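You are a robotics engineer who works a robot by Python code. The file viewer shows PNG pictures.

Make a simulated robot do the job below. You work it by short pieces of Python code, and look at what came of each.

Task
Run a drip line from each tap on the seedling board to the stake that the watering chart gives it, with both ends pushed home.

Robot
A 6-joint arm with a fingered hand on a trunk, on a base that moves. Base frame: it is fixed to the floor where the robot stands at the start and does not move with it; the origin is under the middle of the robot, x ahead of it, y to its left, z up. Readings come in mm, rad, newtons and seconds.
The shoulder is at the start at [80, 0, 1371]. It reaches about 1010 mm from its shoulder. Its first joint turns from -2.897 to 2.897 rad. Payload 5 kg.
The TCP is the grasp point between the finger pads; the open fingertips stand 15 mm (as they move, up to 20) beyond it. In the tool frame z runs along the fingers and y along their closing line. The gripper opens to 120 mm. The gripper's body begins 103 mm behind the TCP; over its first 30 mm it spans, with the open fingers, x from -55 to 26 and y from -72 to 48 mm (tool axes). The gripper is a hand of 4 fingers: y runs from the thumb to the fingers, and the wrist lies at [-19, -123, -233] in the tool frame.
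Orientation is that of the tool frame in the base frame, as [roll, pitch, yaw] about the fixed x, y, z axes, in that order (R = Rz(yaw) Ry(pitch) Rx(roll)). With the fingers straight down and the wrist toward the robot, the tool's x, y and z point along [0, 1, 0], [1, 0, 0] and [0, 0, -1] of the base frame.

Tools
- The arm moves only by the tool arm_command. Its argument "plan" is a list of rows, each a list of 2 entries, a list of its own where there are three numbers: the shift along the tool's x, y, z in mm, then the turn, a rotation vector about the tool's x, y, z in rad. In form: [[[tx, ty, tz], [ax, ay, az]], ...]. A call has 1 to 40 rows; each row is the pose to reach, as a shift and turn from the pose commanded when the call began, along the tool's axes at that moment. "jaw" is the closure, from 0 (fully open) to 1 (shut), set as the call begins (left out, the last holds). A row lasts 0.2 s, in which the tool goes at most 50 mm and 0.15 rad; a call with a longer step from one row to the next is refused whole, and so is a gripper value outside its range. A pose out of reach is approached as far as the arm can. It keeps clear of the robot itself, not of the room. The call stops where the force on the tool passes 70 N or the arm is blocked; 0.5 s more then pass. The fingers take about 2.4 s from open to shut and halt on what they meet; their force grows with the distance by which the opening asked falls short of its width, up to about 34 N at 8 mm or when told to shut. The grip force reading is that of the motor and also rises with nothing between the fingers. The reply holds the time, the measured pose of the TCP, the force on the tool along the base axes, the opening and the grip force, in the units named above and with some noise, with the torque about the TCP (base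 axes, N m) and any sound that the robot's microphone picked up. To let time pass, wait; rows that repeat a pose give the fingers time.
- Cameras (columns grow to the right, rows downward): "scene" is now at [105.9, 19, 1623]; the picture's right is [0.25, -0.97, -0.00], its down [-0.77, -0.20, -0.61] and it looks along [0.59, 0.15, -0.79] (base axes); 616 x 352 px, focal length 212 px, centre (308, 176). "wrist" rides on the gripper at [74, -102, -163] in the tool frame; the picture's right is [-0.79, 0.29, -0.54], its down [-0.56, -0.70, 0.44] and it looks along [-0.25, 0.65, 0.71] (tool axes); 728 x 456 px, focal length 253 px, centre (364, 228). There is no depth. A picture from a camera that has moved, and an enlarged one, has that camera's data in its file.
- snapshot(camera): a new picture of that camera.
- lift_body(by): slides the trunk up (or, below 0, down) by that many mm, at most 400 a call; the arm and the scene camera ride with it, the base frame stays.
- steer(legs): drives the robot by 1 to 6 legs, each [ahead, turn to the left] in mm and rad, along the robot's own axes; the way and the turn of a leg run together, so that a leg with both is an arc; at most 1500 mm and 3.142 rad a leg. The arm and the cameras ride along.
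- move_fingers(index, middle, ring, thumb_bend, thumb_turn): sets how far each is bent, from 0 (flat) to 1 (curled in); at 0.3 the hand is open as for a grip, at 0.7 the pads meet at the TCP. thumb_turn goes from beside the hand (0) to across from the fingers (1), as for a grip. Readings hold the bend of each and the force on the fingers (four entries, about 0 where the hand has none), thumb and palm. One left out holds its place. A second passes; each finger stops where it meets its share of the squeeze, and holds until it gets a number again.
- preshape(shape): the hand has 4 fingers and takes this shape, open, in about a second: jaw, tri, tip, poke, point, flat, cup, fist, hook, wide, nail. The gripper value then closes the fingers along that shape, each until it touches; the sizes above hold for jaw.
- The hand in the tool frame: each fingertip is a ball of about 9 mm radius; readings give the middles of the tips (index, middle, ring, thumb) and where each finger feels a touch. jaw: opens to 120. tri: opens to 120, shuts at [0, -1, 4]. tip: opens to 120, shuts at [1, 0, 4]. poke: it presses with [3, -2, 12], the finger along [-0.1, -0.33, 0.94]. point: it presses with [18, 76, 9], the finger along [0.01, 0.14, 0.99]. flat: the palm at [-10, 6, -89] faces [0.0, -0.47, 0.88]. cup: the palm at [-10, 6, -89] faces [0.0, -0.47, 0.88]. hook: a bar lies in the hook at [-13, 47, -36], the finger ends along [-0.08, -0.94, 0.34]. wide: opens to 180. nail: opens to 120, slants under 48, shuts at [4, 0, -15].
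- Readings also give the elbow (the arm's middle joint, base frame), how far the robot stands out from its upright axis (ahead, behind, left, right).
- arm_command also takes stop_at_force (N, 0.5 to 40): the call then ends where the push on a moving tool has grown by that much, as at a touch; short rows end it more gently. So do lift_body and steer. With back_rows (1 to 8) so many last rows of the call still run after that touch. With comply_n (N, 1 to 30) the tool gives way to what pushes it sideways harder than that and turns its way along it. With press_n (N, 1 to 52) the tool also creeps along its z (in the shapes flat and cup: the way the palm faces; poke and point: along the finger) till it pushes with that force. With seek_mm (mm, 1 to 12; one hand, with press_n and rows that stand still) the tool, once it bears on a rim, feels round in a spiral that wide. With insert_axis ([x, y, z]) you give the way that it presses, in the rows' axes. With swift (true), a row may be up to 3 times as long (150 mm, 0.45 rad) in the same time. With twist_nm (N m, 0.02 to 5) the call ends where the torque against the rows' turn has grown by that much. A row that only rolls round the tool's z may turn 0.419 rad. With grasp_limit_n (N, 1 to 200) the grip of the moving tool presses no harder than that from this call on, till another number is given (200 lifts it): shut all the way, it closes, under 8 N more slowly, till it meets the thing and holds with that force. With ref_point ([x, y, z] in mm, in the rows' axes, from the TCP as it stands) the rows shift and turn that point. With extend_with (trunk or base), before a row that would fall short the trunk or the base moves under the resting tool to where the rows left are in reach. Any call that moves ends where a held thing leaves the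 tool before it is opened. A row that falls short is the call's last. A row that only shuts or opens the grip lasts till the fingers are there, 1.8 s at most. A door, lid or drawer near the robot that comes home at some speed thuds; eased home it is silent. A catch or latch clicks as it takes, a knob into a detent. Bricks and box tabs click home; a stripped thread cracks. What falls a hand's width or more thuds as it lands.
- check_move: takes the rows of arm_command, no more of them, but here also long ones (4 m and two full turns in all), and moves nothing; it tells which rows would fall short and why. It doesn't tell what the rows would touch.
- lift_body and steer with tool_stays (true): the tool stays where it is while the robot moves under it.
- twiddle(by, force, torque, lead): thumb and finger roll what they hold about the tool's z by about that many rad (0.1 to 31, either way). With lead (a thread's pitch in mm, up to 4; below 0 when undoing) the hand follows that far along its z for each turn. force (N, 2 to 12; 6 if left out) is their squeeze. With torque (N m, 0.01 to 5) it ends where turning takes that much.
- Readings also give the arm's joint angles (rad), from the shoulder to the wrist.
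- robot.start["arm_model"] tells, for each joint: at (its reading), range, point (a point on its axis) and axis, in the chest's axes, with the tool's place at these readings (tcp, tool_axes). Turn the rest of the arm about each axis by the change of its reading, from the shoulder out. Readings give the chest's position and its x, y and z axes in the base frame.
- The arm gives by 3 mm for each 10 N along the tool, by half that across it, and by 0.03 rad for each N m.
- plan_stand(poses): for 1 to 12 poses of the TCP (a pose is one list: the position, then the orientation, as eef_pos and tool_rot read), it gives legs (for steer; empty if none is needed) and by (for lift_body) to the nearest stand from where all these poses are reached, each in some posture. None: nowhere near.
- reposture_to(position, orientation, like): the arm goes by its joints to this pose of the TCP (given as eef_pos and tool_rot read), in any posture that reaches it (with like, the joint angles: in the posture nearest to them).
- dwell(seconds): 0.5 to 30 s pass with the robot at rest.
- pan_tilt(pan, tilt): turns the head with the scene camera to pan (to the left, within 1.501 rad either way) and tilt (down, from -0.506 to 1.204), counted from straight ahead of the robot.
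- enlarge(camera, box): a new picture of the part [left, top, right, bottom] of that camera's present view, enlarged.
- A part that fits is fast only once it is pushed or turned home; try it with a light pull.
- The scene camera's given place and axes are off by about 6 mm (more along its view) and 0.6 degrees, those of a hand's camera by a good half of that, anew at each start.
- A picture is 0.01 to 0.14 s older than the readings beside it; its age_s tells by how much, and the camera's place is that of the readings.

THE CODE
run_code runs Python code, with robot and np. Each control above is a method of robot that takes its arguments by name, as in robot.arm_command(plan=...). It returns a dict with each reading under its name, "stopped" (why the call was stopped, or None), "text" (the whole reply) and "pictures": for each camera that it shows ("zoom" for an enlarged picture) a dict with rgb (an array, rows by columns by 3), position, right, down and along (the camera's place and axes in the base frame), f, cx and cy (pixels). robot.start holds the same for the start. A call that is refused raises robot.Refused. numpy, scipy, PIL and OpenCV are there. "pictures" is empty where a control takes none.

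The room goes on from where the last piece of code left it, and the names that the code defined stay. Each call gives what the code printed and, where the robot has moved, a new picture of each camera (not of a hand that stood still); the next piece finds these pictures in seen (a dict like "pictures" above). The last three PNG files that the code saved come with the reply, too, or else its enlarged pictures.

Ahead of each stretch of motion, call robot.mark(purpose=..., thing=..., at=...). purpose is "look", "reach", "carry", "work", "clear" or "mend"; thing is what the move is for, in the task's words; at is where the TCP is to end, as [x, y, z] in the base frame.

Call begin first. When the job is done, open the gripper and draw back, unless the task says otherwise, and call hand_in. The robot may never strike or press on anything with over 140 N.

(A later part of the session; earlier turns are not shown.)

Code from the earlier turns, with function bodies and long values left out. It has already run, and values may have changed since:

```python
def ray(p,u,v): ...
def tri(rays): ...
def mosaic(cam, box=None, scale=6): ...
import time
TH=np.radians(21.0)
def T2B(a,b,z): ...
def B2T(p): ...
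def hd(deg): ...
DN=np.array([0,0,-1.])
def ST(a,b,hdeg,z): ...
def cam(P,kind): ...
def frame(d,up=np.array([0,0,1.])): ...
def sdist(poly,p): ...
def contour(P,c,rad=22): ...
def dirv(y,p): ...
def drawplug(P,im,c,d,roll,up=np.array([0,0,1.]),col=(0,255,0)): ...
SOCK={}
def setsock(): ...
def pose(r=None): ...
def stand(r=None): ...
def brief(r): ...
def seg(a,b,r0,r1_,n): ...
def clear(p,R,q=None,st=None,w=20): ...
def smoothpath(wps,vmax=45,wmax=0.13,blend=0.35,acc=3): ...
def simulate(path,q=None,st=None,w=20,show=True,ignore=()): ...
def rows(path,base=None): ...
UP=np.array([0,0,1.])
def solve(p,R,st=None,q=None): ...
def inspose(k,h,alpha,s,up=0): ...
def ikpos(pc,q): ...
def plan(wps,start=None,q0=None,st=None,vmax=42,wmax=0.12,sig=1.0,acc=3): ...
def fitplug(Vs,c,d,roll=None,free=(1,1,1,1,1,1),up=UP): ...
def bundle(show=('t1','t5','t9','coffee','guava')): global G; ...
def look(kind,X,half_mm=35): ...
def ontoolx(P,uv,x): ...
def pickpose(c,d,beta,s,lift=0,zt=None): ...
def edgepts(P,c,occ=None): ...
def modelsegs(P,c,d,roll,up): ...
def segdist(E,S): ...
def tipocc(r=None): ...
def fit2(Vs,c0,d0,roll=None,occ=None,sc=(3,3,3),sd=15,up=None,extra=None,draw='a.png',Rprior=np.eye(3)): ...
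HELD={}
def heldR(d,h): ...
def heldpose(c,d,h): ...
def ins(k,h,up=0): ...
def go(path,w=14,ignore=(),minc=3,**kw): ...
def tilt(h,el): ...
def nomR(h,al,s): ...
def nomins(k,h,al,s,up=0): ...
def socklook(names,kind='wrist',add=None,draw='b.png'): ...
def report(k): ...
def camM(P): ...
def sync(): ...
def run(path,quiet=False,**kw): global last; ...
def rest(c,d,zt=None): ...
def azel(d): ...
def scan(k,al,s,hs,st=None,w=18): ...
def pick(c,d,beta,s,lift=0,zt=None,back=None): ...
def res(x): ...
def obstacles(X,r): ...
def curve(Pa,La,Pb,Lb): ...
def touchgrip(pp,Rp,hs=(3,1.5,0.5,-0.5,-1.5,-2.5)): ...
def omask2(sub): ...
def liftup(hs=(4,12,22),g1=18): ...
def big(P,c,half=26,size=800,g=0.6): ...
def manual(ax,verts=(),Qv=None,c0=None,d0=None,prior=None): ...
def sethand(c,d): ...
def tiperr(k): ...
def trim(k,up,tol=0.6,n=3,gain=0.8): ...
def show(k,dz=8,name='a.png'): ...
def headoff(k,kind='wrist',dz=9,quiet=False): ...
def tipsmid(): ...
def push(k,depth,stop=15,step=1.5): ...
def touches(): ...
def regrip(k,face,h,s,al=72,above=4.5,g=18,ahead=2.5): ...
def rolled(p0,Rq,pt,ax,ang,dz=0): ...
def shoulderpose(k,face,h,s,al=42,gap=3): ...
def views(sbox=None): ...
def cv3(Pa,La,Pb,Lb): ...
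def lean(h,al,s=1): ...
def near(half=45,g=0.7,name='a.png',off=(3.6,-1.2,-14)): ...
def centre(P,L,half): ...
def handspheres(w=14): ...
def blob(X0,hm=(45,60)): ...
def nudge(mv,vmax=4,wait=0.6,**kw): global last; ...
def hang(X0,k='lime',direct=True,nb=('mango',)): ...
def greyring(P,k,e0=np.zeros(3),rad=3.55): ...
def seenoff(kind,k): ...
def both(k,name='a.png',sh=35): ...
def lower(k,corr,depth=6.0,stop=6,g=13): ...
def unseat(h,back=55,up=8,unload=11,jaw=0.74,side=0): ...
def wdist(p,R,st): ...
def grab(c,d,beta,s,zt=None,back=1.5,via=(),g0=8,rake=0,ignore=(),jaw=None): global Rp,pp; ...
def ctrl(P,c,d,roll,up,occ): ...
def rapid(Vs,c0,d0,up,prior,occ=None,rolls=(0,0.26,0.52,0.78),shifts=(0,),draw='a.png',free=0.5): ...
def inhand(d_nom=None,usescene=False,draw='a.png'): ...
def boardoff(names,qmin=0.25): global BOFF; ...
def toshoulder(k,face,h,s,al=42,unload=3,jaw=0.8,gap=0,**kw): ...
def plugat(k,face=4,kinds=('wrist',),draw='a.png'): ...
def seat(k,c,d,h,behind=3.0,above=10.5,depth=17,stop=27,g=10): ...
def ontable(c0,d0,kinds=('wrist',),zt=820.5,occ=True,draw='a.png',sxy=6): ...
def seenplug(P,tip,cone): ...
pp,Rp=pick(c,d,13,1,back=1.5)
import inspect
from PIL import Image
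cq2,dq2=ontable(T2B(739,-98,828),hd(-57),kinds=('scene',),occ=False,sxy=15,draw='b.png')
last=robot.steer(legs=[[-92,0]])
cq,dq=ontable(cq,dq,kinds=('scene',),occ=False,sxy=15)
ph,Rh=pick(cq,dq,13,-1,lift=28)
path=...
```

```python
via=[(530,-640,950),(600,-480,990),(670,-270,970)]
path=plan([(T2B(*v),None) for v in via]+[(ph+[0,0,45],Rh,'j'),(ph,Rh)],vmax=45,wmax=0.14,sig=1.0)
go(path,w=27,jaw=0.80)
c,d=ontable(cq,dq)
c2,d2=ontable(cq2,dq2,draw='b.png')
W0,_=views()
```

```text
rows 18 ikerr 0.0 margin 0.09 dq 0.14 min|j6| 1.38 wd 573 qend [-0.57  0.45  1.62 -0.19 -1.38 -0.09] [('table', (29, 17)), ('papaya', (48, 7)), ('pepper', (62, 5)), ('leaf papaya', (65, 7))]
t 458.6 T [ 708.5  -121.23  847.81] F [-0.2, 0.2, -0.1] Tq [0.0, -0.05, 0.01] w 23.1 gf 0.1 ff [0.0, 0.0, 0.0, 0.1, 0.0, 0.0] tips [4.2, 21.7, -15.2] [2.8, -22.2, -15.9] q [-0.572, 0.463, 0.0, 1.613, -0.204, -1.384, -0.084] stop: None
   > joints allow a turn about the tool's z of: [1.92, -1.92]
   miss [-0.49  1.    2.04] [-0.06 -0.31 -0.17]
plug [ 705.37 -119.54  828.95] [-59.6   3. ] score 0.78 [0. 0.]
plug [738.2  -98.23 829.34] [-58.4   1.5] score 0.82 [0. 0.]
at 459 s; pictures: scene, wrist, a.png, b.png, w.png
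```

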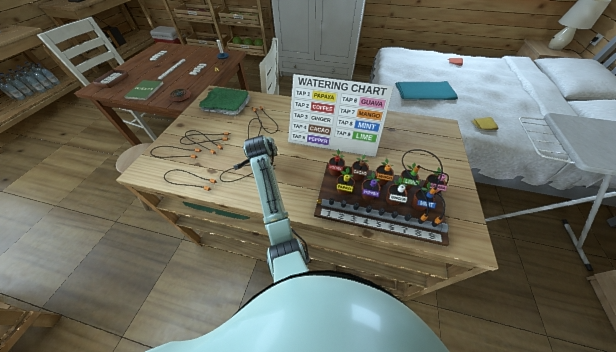

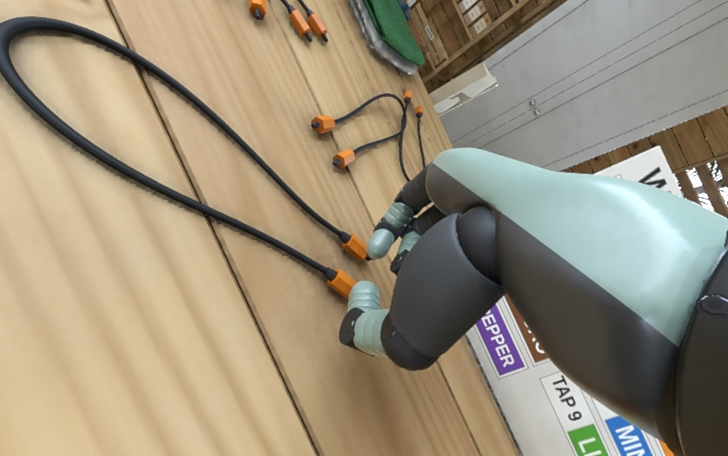

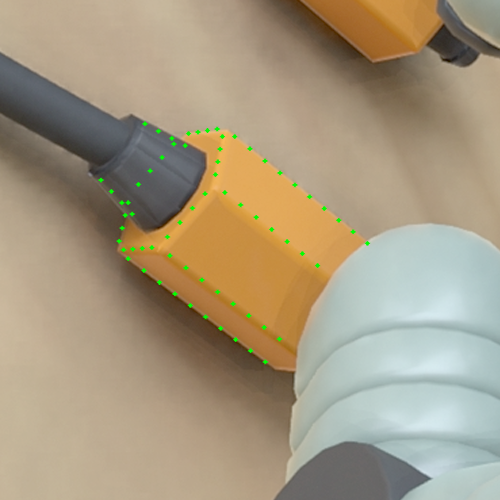

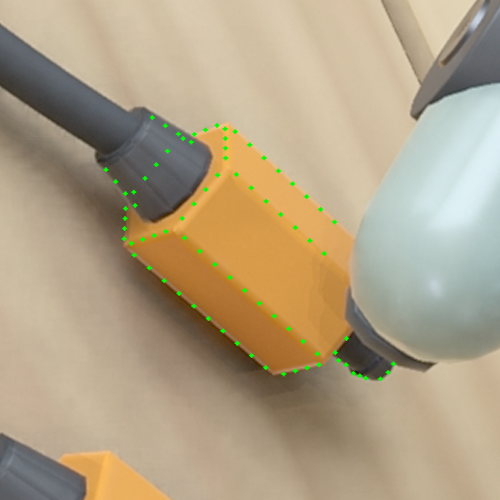

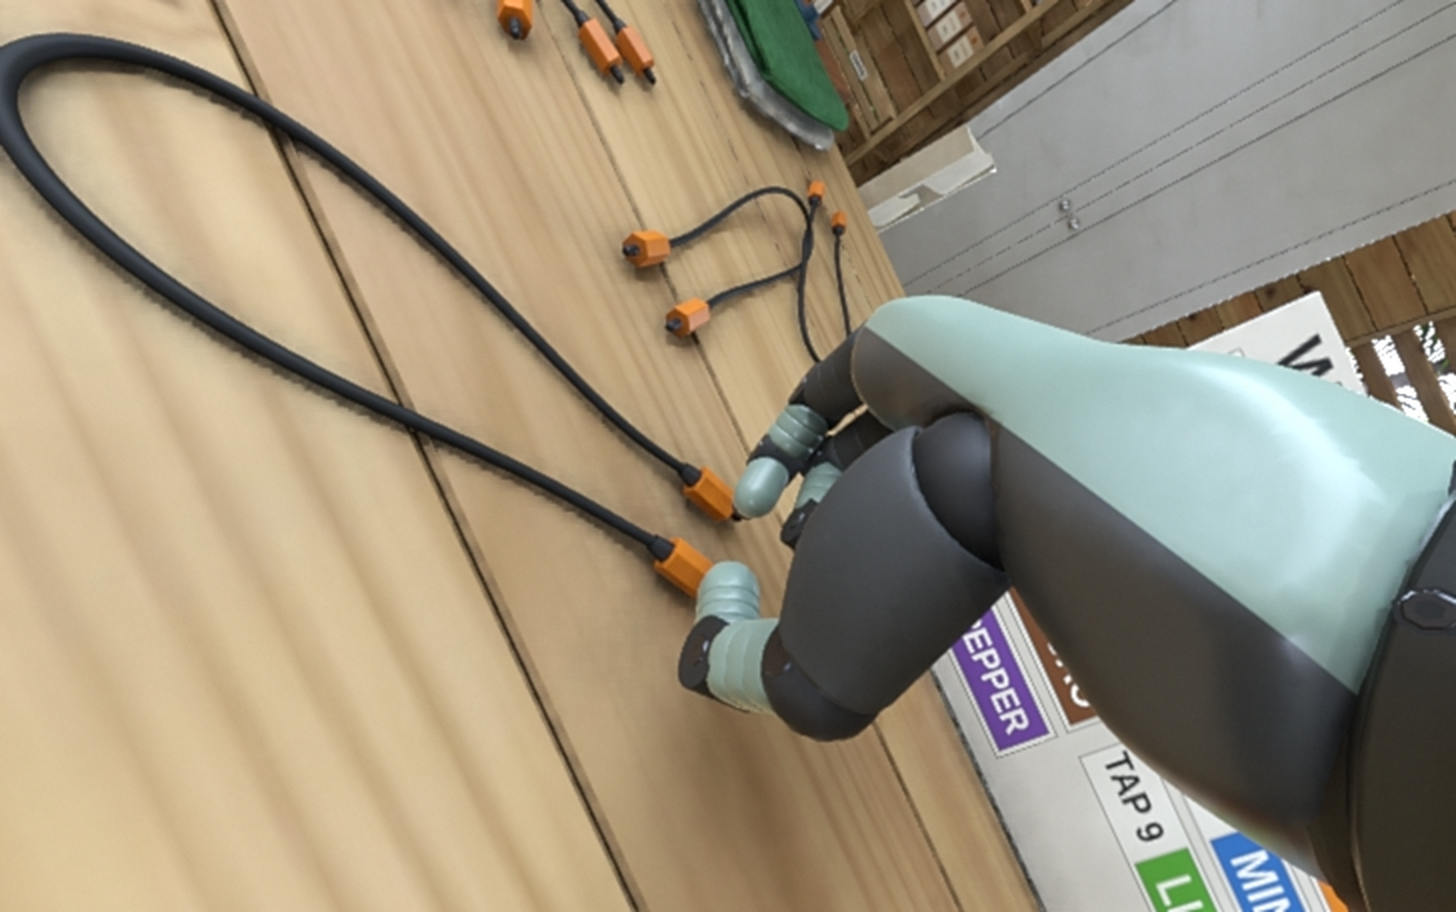

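```python
c[2]=828;d=hd(-58.5)
ok=grab(c,d,13,-1,zt=820.5,rake=12);print(ok)
Qn=near(45)
```

```text
rows 8 ikerr 0.0 margin 0.63 dq 0.01 min|j6| 1.33 wd 580 qend [-0.57  0.41  1.61 -0.21 -1.33 -0.06] [('chart', (149, 4)), ('board', (149, 7)), ('pipe', (157, 5)), ('t1', (175, 7))]
down: pinch [ 693.56 -124.56  834.87] off [-0.72 -0.29  2.16] F [0.2, -1.0, 2.0] [2.8, 0.0, 0.0, 0.0, 0.0, 0.1] ['mean force: [-0.19, -1.01, 3.39]', 'touch: [[2.5, 42.9, -13.2], -, -, -]']
NAILS NOT ON THE TABLE
False
at 462 s; pictures: scene, wrist, a.png
```

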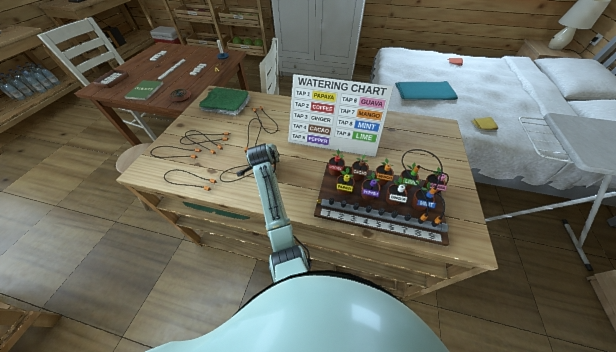

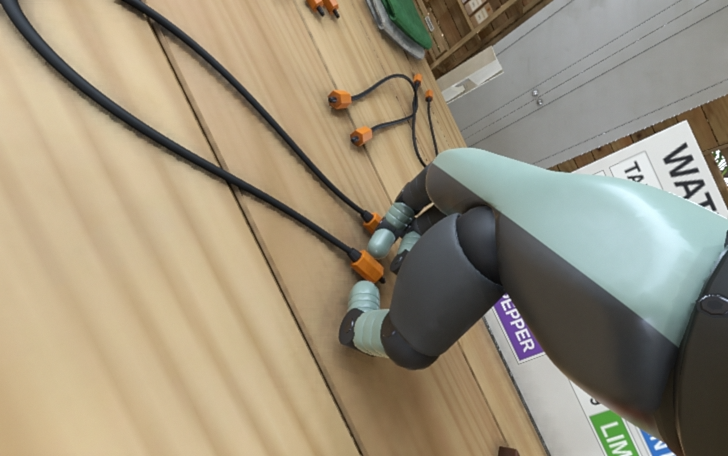

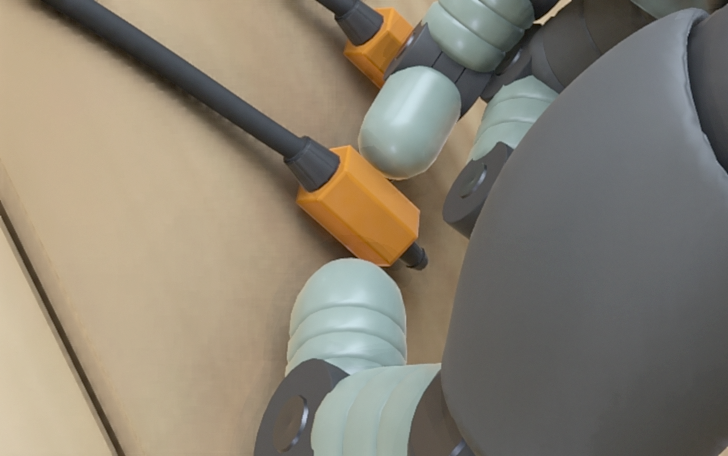

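```python
def closeon(g0=8):
    p0,Rq=pose()
    run([(p0,Rq)]*4,jaw=1.0,grasp_limit_n=g0,press_n=3,insert_axis=(Rq.T@DN).tolist(),quiet=True)
    ti=np.array(last['fingertips']);gap=np.linalg.norm(ti[0]-ti[3]);print('gap %.1f'%gap,last['finger forces'],[l for l in last['text'].split('\n') if l.startswith('touch')]);return gap>26
y=Rp[:,1]*[1,1,0];y/=np.linalg.norm(y)
p0,Rq=pose()
run([(p0-y*t_,Rp) for t_ in (2,4,5,5,5)],press_n=2.5,insert_axis=(Rq.T@DN).tolist(),quiet=True);p,R=pose()
print('off',B2T(p-pp),last['finger forces'],[l for l in last['text'].split('\n') if l.startswith(('touch','mean'))])
Qn=near(45)
c,d=ontable(c-y*8,d,draw='b.png');print('plug in tool',R.T@(c-p),R.T@d)
```

```text
off [-3.79 -1.73 -0.48] [0.1, 0.1, 0.1, 0.0, 0.0, 0.0] ['mean force: [0.02, -0.29, -0.11]']
plug [ 695.67 -123.78  829.94] [-66.6   3.6] score 0.83 [0. 0.]
plug in tool [  3.47   4.35 -13.12] [-0.98 -0.12  0.16]
at 464 s; pictures: scene, wrist, a.png, b.png
```

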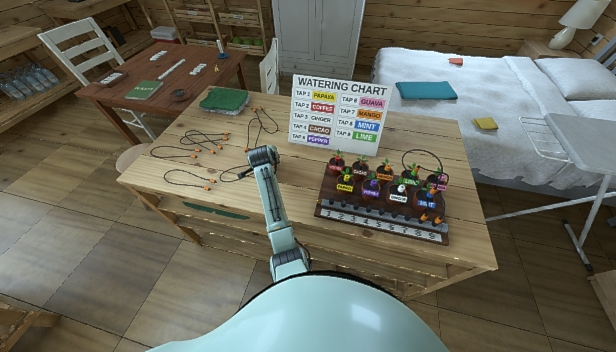

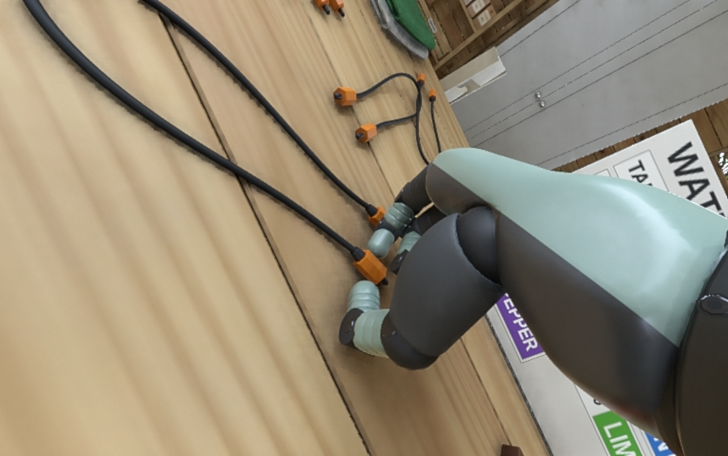

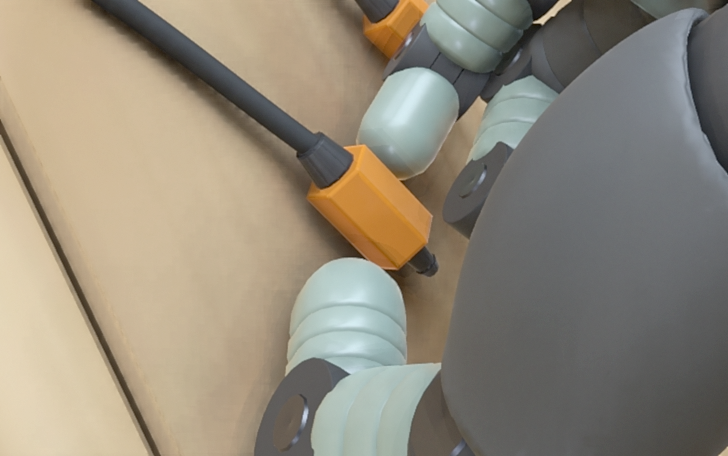

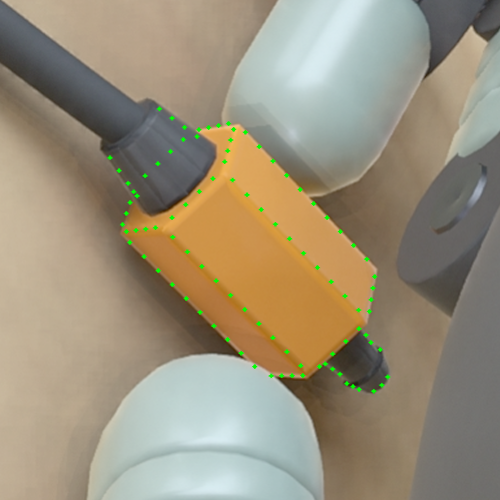

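```python
p0,Rq=pose()
run([(p0-[0,0,0.8],Rp)]*4,press_n=3,insert_axis=(Rq.T@DN).tolist(),quiet=True);p,R=pose()
ff=last['finger forces'];print('off',B2T(p-pp),ff,[l for l in last['text'].split('\n') if l.startswith(('touch','mean'))])
ok=False
if ff[0]+ff[4]>0.8: ok=closeon()
print(ok)
Qn=near(45)
```

```text
off [-4.17 -1.94 -1.75] [2.6, 0.0, 0.0, 0.0, 0.5, 0.0] ['mean force: [0.96, 0.39, 2.25]', 'touch: [[9.9, 15.7, -6.2], -, -, [9.4, -16.1, -6.8]]']
gap 28.8 [5.1, 0.1, 0.0, 0.0, 4.1, 0.0] ['touch: [[6.4, 5.5, -13.7], -, -, [3.7, -7.9, -15.0]]']
True
at 466 s; pictures: scene, wrist, a.png
```

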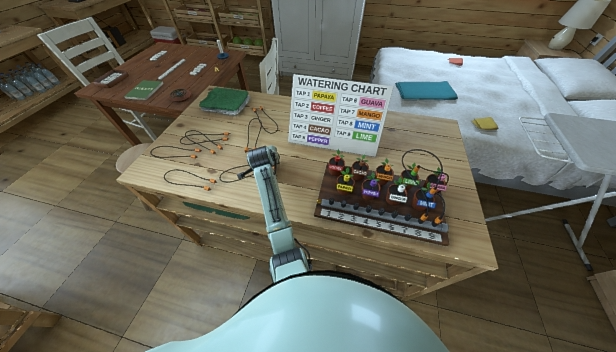

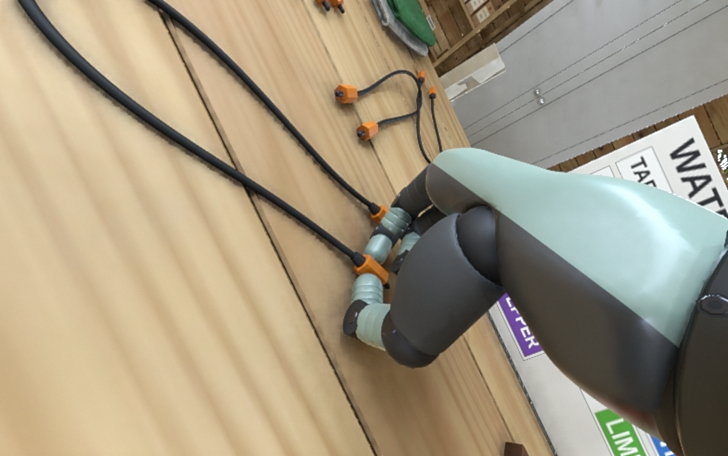

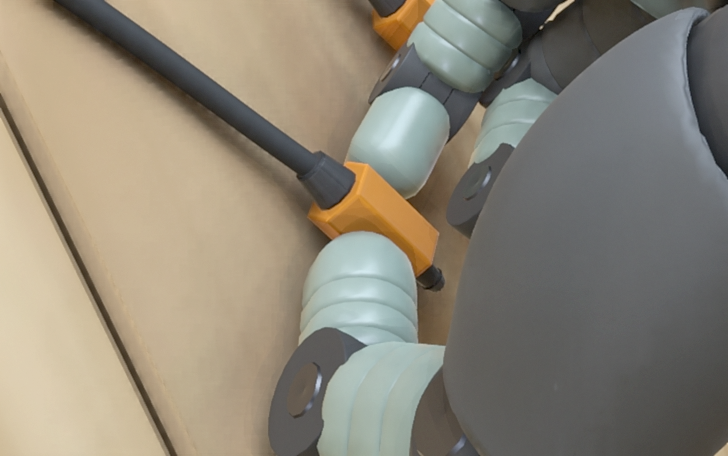

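```python
robot.mark(purpose='carry',thing='drip line to tap 7',at=(SOCK['t7']+[0,0,25]).round().tolist())
liftup(g1=16)
inhand(Rp.T@hd(-60))
Qn=near(45,name='b.png')
```

```text
t 467.4 T [ 696.01 -131.69  836.18] F [0.9, 0.7, -0.3] Tq [-0.02, 0.04, -0.04] w 8.5 gf 7.2 ff [6.1, 0.1, 0.0, 0.0, 6.0, 0.1] tips [4.7, 13.4, -15.0] [2.8, -16.0, -17.1] q [-0.569, 0.422, 0.0, 1.648, -0.209, -1.388, -0.07] stop: None
   > touch: [[4.5, 6.2, -15.3], -, -, [3.3, -8.3, -16.2]]
   > joints allow a turn about the tool's z of: [2.094, -2.094]
   miss [ 1.28  0.68 -0.46] [-0.08  0.02  0.04]
held c [  2.49  -0.55 -14.6 ] rel. tips [-1.26  0.75  1.45] alpha -81.4 yaw -1.4 roll 21 score 0.78 off [0. 0.] tip [-17.28  -1.02 -11.62]
at 468 s; pictures: scene, wrist, a.png, b.png
```

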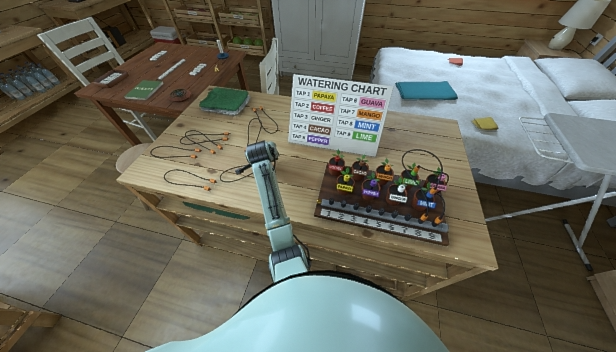

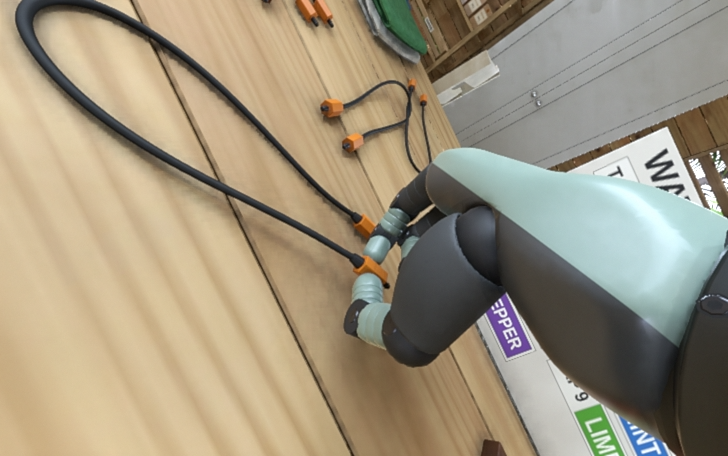

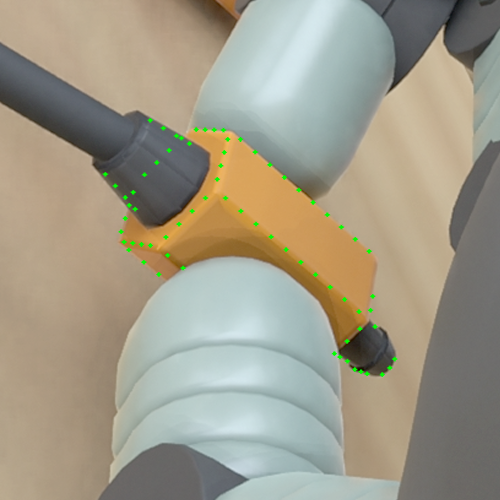

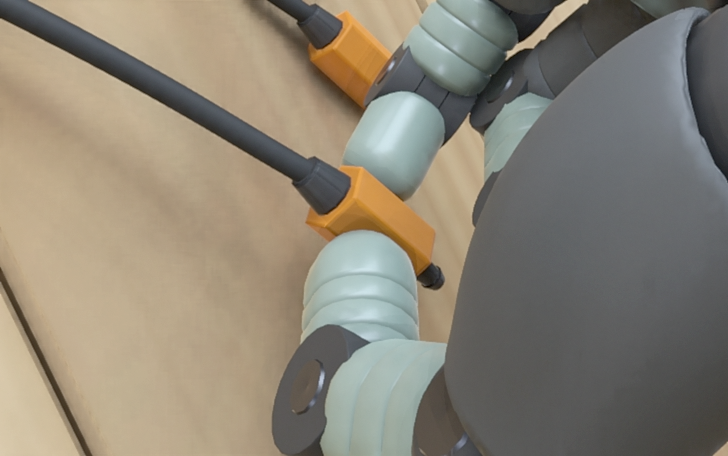

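```python
H=-32
pi_,Ri=ins('t7',H,14);print(solve(pi_,Ri),[(a,round(b)) for a,b in sorted(clear(*ins('t7',H,4),None,stand(),20).items(),key=lambda t:t[1])[:4]])
for P in [(600,-220,1290),(620,-450,1300),(640,-650,1300),(660,-800,1280),(660,-820,1100),(560,-800,1000)]:
    print(P,solve(T2B(*P),Ri),round(wdist(T2B(*P),Ri,stand())))
path=plan([(T2B(690,-125,900),None),(T2B(660,-120,1080),None),(T2B(610,-200,1270),Ri,'j')],vmax=42,wmax=0.14,sig=1.0)
simulate(path);print(robot.check_move(plan=rows(path))['text'].split('\n')[0])
for p,R in path[::3]: print(np.round(B2T(p)),'z',np.round(azel(R[:,2])),'cord',np.round(azel(-R@HELD['d'])))
```

```text
[ 0.06 -0.15  0.    1.93 -1.37 -1.18  2.76] [('t6', 4), ('t7', 6), ('pipe', 7), ('t5', 10)]
(600, -220, 1290) [-0.93  0.85  0.    1.66 -1.98 -1.98  2.04] 564
(620, -450, 1300) [-0.56  0.68  0.    2.17 -1.72 -1.73  1.75] 421
(640, -650, 1300) [-0.06  0.64  0.    2.3  -1.25 -1.61  1.65] 379
(660, -800, 1280) [ 0.31  0.63  0.    2.18 -0.89 -1.47  1.72] 418
(660, -820, 1100) [ 0.35  0.28  0.    2.04 -0.96 -1.15  2.11] 461
(560, -800, 1000) [ 0.4  -0.07  0.    2.15 -1.03 -0.98  2.32] 427
rows 23 ikerr 4.8 margin 0.00 dq 0.13 min|j6| 1.40 wd 586 qend [-0.94  0.85  1.57 -1.95 -2.01  2.12] [('table', (28, 0)), ('board', (159, 0)), ('pipe', (167, 0)), ('chart', (172, 0))]
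every row is in reach
[ 695. -131.  845.] z [-49. -77.] cord [116.  -4.]
[ 687. -125.  915.] z [-28. -74.] cord [98. -0.]
[ 676. -123.  986.] z [ -8. -68.] cord [80. 10.]
[ 665. -121. 1052.] z [  0. -58.] cord [64. 25.]
[ 652. -133. 1111.] z [ -1. -47.] cord [50. 41.]
[ 638. -156. 1165.] z [ -7. -35.] cord [35. 57.]
[ 624. -178. 1218.] z [-18. -22.] cord [19. 74.]
[ 611. -198. 1264.] z [-30. -10.] cord [ 6. 88.]
at 468 s; pictures: scene, wrist
```

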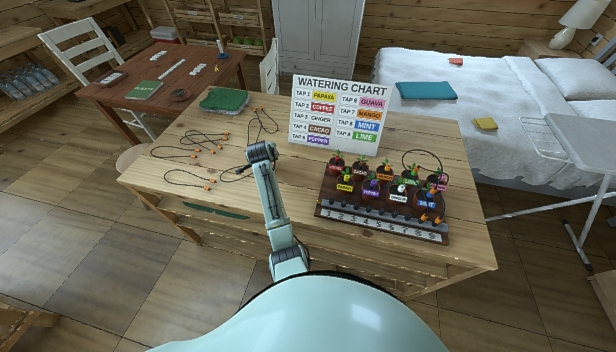

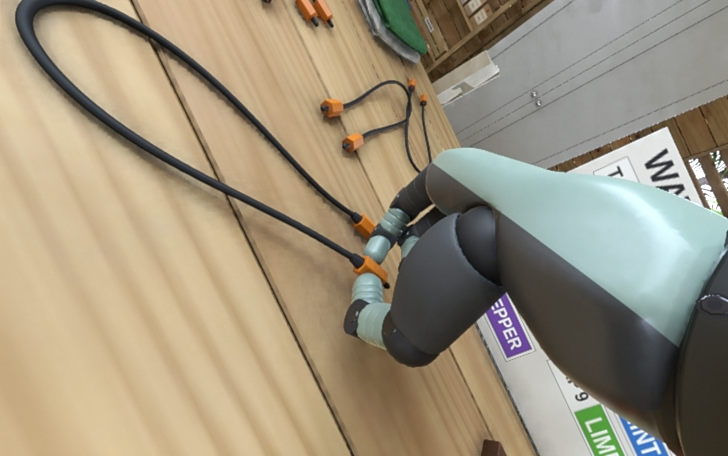

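```python
def handR(az,el,s):
    z=hd(az)*np.cos(np.radians(el))+UP*np.sin(np.radians(el));y=hd(az+90*s);return np.stack([np.cross(y,z),y,z],1)
R1=handR(-12,-28,-1);p1=T2B(610,-200,1250)
path=plan([(T2B(690,-125,900),None),(T2B(660,-120,1080),None),(p1,R1,'j')],vmax=40,wmax=0.14,sig=1.0)
go(path)
inhand()
W0,Sm=views([190,20,400,230])
```

```text
rows 20 ikerr 12.1 margin 0.00 dq 0.13 min|j6| 1.40 wd 558 qend [-0.95  0.84  1.88 -1.67 -2.01  1.72] [('table', (30, 0)), ('board', (159, 0)), ('pipe', (168, 0)), ('chart', (173, 0))]
NOT RUN every row is in reach
Traceback (most recent call last):
  File "code222", line 5, in <module>
    go(path)
    ~~^^^^^^
  File "code33", line 6, in go
    print('NOT RUN',txt.split('\n')[0]);raise RuntimeError('path')
                                        ^^^^^^^^^^^^^^^^^^^^^^^^^^
RuntimeError: path
at 468 s; pictures: scene, wrist
```

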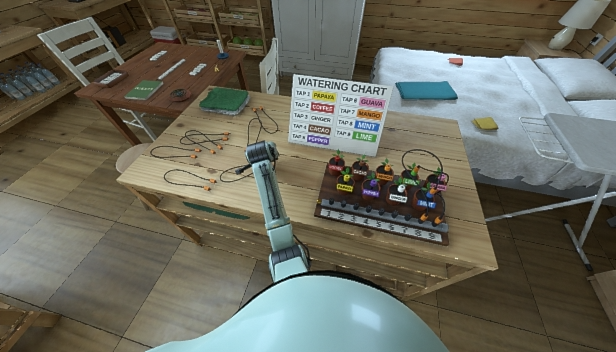

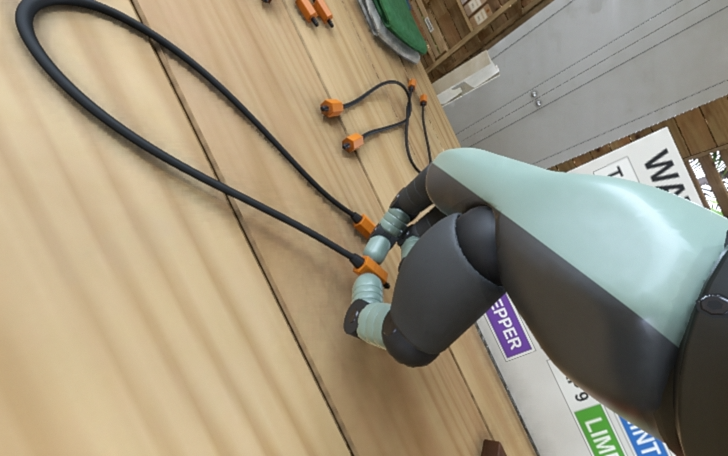

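```python
for az,el,P in [(10,-15,(610,-200,1250)),(10,-25,(620,-230,1250)),(0,-15,(620,-260,1250)),(20,-20,(620,-230,1250)),(-10,-10,(620,-260,1250))]:
    print(az,el,P,solve(T2B(*P),handR(az,el,-1)))
```

```text
10 -15 (610, -200, 1250) [-0.95  0.6   0.    2.24 -1.38 -1.73  1.71]
10 -25 (620, -230, 1250) [-0.87  0.7   0.    2.26 -1.32 -1.88  1.48]
0 -15 (620, -260, 1250) [-0.87  0.61  0.    2.23 -1.47 -1.76  1.72]
20 -20 (620, -230, 1250) [-0.82  0.61  0.    2.41 -1.11 -1.79  1.47]
-10 -10 (620, -260, 1250) [-0.89  0.61  0.    2.09 -1.64 -1.76  1.91]
at 468 s; pictures: none, as the robot has not moved
```

```python
R1=handR(3,-18,-1);p1=T2B(620,-215,1250)
path=plan([(T2B(690,-125,900),None),(T2B(660,-125,1080),None),(p1,R1,'j')],vmax=40,wmax=0.14,sig=1.0)
go(path)
inhand()
W0,Sm=views([190,20,400,230])
```

```text
rows 19 ikerr 0.0 margin 0.21 dq 0.13 min|j6| 1.40 wd 557 qend [-0.93  0.66  2.15 -1.46 -1.8   1.71] [('table', (30, 0)), ('board', (159, 0)), ('pipe', (167, 0)), ('chart', (173, 0))]
t 472.0 T [ 619.88 -210.17 1250.5 ] F [-0.2, 0.2, -0.6] Tq [-0.05, 0.03, -0.01] w 9.0 gf 7.0 ff [6.1, 0.1, 0.0, 0.0, 6.2, 0.0] tips [5.2, 12.3, -14.2] [4.5, -16.0, -17.6] q [-0.934, 0.658, 0.0, 2.154, -1.463, -1.789, 1.712] stop: None
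   > touch: [[5.2, 6.1, -15.7], -, -, [3.6, -8.1, -15.5]]
   > joints allow a turn about the tool's z of: [0.349, -1.92]
   miss [-0.12  4.83  0.5 ] [-0.4  -0.42  0.26]
held c [  3.    -0.96 -15.51] rel. tips [-1.85  0.89  0.39] alpha -92.3 yaw -2.3 roll 24 score 0.72 off [0. 0.] tip [-16.97  -1.76 -16.32]
at 476 s; pictures: scene, wrist, a.png, w.png, s.png
```

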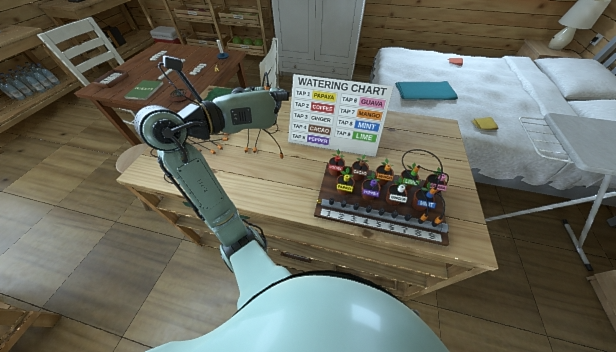

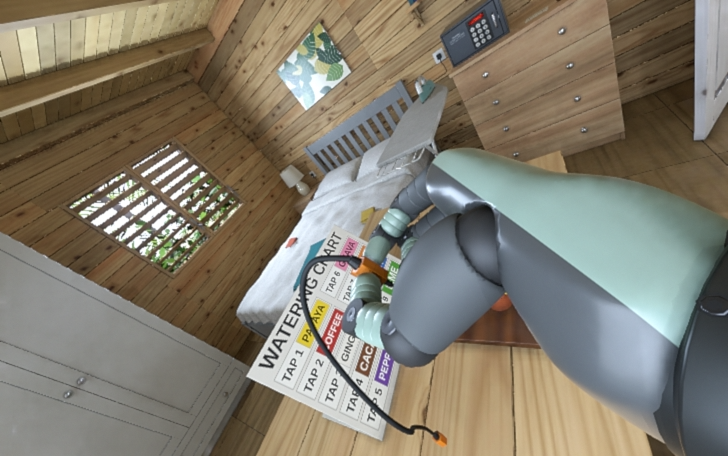

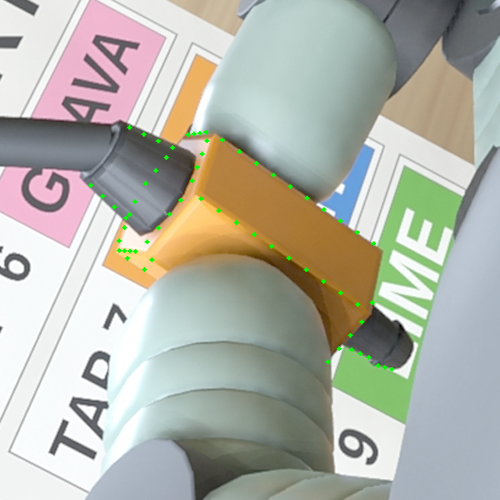

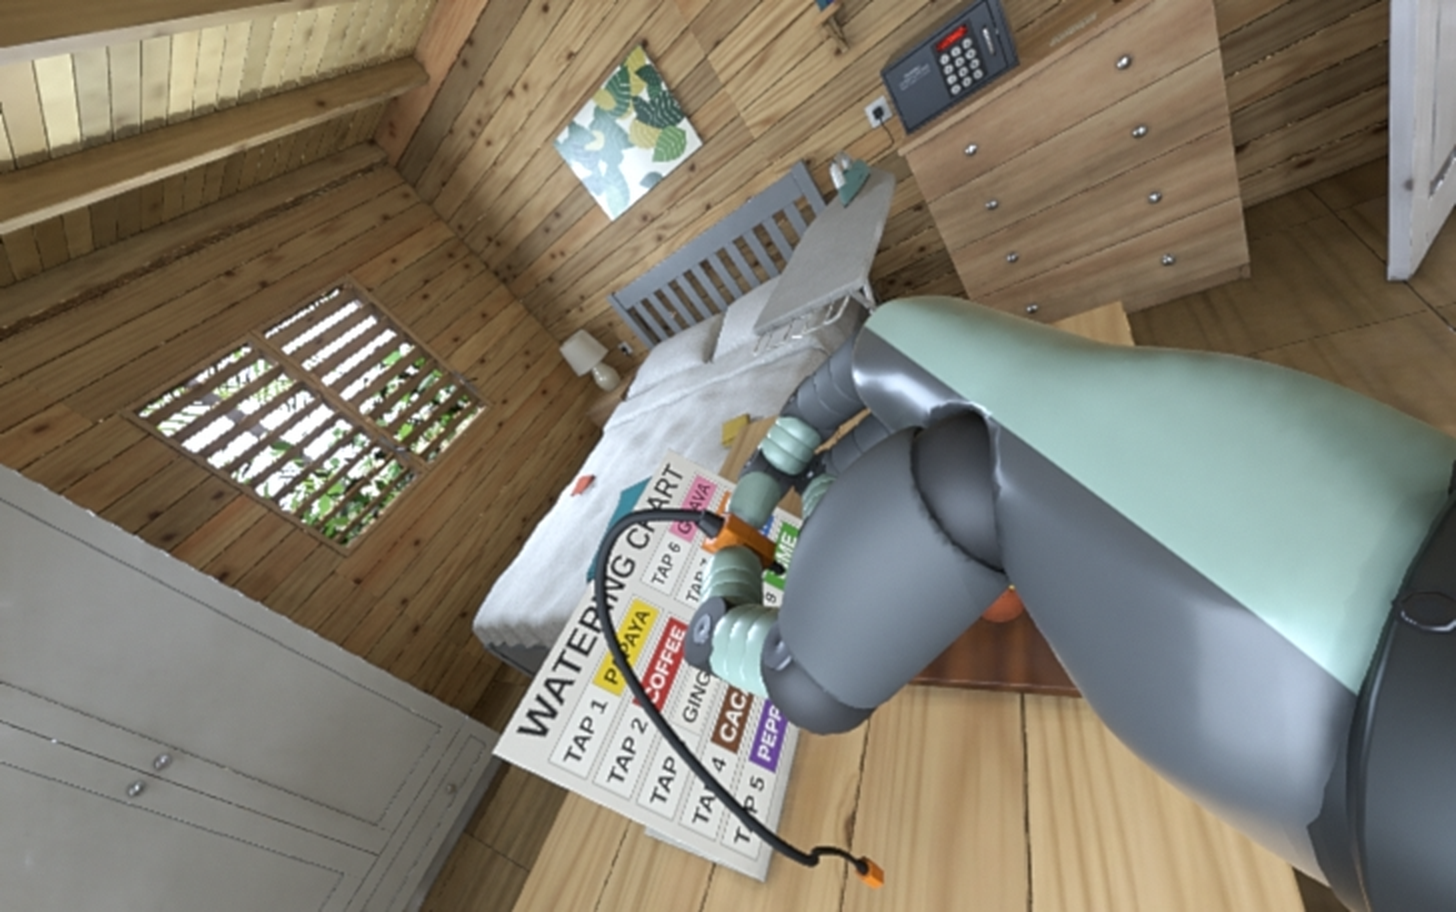

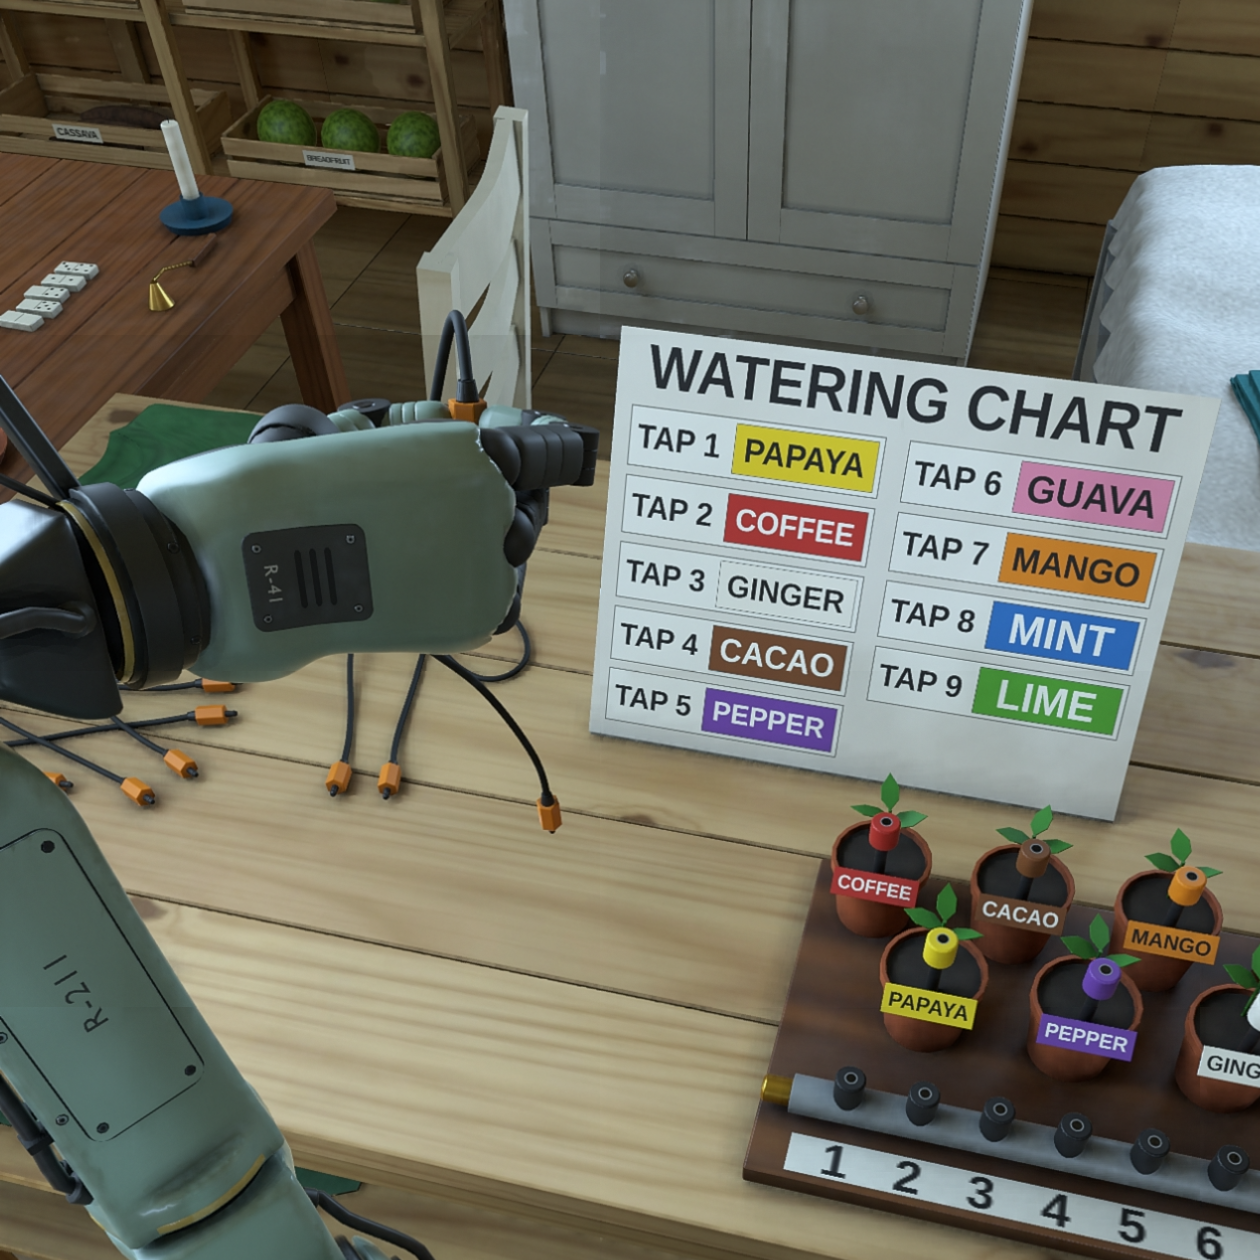

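```python
def T3(wp,sp,W=None,S=None):
    W=W or W0;S=S or Sm
    r=tri([ray(W,wp[0]/2-0.25,wp[1]/2-0.25),ray(S,*sp)]);return r
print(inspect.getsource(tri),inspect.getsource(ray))
r=T3((871,873),(549,813));print(r)
Bp=r[0] if isinstance(r,tuple) else r
print(B2T(Bp),B2T(Bp-pose()[0]))
for al in (82,87,92):
  for h in (-40,-30,-20):
    p,R=nomins('t7',h,al,-1,up=3);o=clear(p,R,solve(p,R),stand(),18);o.pop('t7');print(al,h,[(a,round(b)) for a,b in sorted(o.items(),key=lambda t:t[1])[:4]])
```

```text
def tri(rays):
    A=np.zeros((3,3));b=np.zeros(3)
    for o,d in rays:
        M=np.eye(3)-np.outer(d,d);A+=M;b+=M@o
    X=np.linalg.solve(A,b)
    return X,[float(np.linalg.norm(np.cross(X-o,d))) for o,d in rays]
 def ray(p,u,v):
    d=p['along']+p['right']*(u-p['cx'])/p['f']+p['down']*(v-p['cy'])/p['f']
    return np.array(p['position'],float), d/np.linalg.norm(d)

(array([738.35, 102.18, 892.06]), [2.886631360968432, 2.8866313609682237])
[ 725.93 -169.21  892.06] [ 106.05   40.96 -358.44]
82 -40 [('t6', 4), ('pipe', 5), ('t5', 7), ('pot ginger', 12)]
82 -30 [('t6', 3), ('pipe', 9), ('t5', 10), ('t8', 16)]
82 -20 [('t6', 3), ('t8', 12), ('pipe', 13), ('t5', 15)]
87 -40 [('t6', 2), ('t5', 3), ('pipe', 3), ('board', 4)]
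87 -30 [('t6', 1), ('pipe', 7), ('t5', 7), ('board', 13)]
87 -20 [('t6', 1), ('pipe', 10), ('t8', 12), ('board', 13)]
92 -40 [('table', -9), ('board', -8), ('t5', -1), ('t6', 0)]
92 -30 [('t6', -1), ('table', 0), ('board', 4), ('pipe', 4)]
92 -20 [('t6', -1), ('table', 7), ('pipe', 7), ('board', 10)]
at 476 s; pictures: none, as the robot has not moved
```

```python
Zl=cam(mosaic('scene',[385,135,475,235],6),'scene');Image.fromarray(Zl['rgb']).resize((1080,1200),Image.LANCZOS).save('s.png')
for P,az,el in [((600,-400,1350),-15,-10),((560,-520,1350),-30,-10),((520,-600,1340),-45,-10),((480,-660,1320),-60,-10),((480,-740,1310),-60,-12),((520,-830,1290),-55,-15),((620,-860,1230),-45,-15),((620,-860,1190),-40,-15),
   ((620,-450,1480),-15,0),((620,-650,1480),-25,0)]:
    print(P,az,el,solve(T2B(*P),handR(az,el,-1)),'B',np.round(B2T(T2B(*P)+hd(az+18)*114-[0,0,358])))
```

```text
(600, -400, 1350) -15 -10 [-0.68  0.79  0.    2.35 -1.59 -1.71  1.47] B [ 714. -394.  992.]
(560, -520, 1350) -30 -10 [-0.47  0.78  0.    2.44 -1.65 -1.7   1.38] B [ 672. -544.  992.]
(520, -600, 1340) -45 -10 [-0.3   0.75  0.    2.44 -1.74 -1.7   1.41] B [ 622. -652.  982.]
(480, -660, 1320) -60 -10 [-0.14  0.7   0.    2.4  -1.83 -1.72  1.51] B [ 565. -736.  962.]
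(480, -740, 1310) -60 -12 [ 0.09  0.69  0.    2.4  -1.6  -1.74  1.49] B [ 565. -816.  952.]
(520, -830, 1290) -55 -15 [ 0.33  0.69  0.    2.29 -1.25 -1.73  1.57] B [ 611. -899.  932.]
(620, -860, 1230) -45 -15 [ 0.37  0.62  0.    2.08 -1.03 -1.55  1.8 ] B [ 722. -912.  872.]
(620, -860, 1190) -40 -15 [ 0.41  0.51  0.    2.13 -0.92 -1.47  1.82] B [ 726. -903.  832.]
(620, -450, 1480) -15 0 [-0.53  1.04  0.    2.29 -1.43 -1.6   1.38] B [ 734. -444. 1122.]
(620, -650, 1480) -25 0 [-0.02  1.05  0.    2.32 -1.1  -1.68  1.37] B [ 733. -664. 1122.]
at 476 s; pictures: s.png
```

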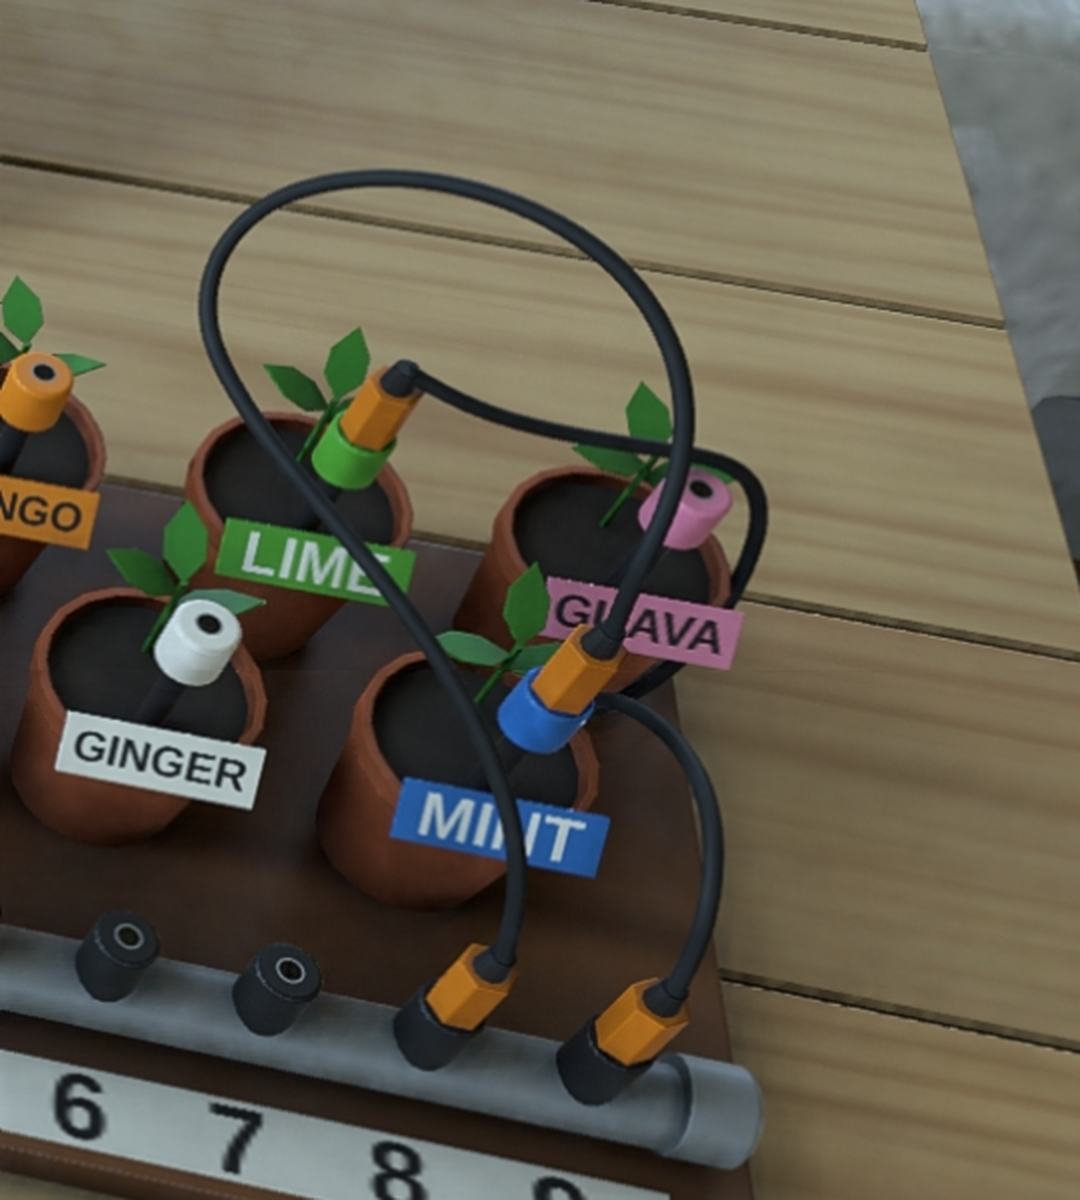

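```python
Po=dict(Zl);Po['position']=Zl['position']+T2B(91.1,-1,-2.2);Po['cy']=Zl['cy']-15*6
old=np.array([(272,500),(255,430),(225,375),(160,295),(115,230),(103,190),(120,148),(160,128),(195,125),(250,135),(310,170),(350,220),(364,270),(355,325),(322,372)],float)
new=np.array([(505,950),(518,860),(490,750),(440,655),(380,570),(300,475),(240,400),(207,310),(225,240),(290,192),(400,178),(510,202),(610,265),(670,350),(683,440),(660,540),(605,630)],float)/2
from scipy.interpolate import splprep,splev
def dens(P,n=400): t,u=splprep(P.T,s=0);return np.array(splev(np.linspace(0,1,n),t)).T
dn=dens(new);L=[]
for i,o in enumerate(old):
    ro=ray(Po,*o);cand=[]
    for j in range(len(dn)):
        if abs(j/len(dn)-i/len(old))<0.17:
            X,e=tri([ro,ray(Zl,*dn[j])]);cand.append((e[0],j,X))
    e,j,X=min(cand,key=lambda t:t[0]);print(i,j,round(e,2),np.round(B2T(X)));L.append(X)
```

```text
0 41 0.01 [ 503. -651. 1080.]
1 57 0.07 [ 584. -688.  994.]
2 83 0.05 [ 611. -677.  992.]
3 130 0.08 [ 628. -636. 1023.]
4 164 0.02 [ 659. -615. 1026.]
5 181 0.72 [ 684. -611. 1025.]
6 200 0.03 [ 711. -618. 1028.]
7 221 0.13 [ 710. -630. 1049.]
8 237 0.23 [ 709. -644. 1057.]
9 261 0.09 [ 698. -664. 1068.]
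10 290 0.12 [ 667. -679. 1086.]
11 359 0.01 [ 1159. -1045.   478.]
12 351 0.01 [ 688. -748.  996.]
13 304 0.01 [ 441. -574. 1287.]
14 399 0.2 [ 629. -726.  986.]
at 476 s; pictures: none, as the robot has not moved
```

```python
CORD8=np.array([T2B(*v) for v in [(569,-727,915),(575,-712,960),(584,-688,994),(605,-662,1012),(628,-636,1023),(659,-615,1026),(684,-611,1025),(711,-618,1028),(710,-630,1049),(698,-664,1068),(670,-700,1075),(648,-728,1030),(638,-735,980)]])
W_=[((600,-370,1365),-14,-14),((540,-520,1425),-38,-12),((500,-630,1425),-54,-12),((510,-770,1385),-56,-14),((580,-855,1310),-48,-16),((640,-865,1235),-42,-18)]
path=plan([(T2B(*P),handR(az,el,-1)) for P,az,el in W_],vmax=36,wmax=0.12,sig=1.3,acc=4)
for p,R in path[::3]:
    B=p+hd(azel(R[:,2])[0]+18)*114-[0,0,358];print(np.round(B2T(B)),round(np.linalg.norm(CORD8-B,axis=1).min()))
go(path)
inhand()
W0,Sm=views([420,90,580,270])
```

```text
[ 726. -178.  898.] 454
[ 722. -255.  944.] 367
[ 710. -362. 1001.] 251
[ 676. -481. 1042.] 131
[ 631. -605. 1065.] 49
[ 598. -725. 1057.] 57
[ 608. -827. 1024.] 106
[ 662. -892.  967.] 159
[ 726. -911.  897.] 213
rows 27 ikerr 0.0 margin 0.21 dq 0.11 min|j6| 1.58 wd 460 qend [ 0.39  0.67  2.04 -0.96 -1.58  1.74] [('table', (139, 26)), ('t4', (146, 22)), ('papaya', (149, 17)), ('t5', (149, 22))]
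t 481.5 T [ 641.08 -867.95 1233.3 ] F [0.6, 0.8, 0.8] Tq [0.01, 0.04, 0.0] w 8.4 gf 7.3 ff [6.3, 0.0, 0.0, 0.0, 6.3, 0.0] tips [5.2, 12.3, -14.2] [2.8, -16.0, -16.2] q [0.396, 0.663, 0.0, 2.039, -0.953, -1.573, 1.747] stop: None
   > touch: [[5.4, 6.3, -15.4], -, -, [4.4, -8.3, -16.0]]
   > joints allow a turn about the tool's z of: [0.698, -3.665]
   miss [ 1.08 -2.95 -1.7 ] [ 0.12 -0.17 -0.21]
held c [  2.52  -0.87 -15.45] rel. tips [-1.48  0.98 -0.25] alpha -103.3 yaw 1.2 roll 28 score 0.64 off [0. 0.] tip [-16.94  -0.47 -20.06]
at 483 s; pictures: scene, wrist, a.png, w.png, s.png
```

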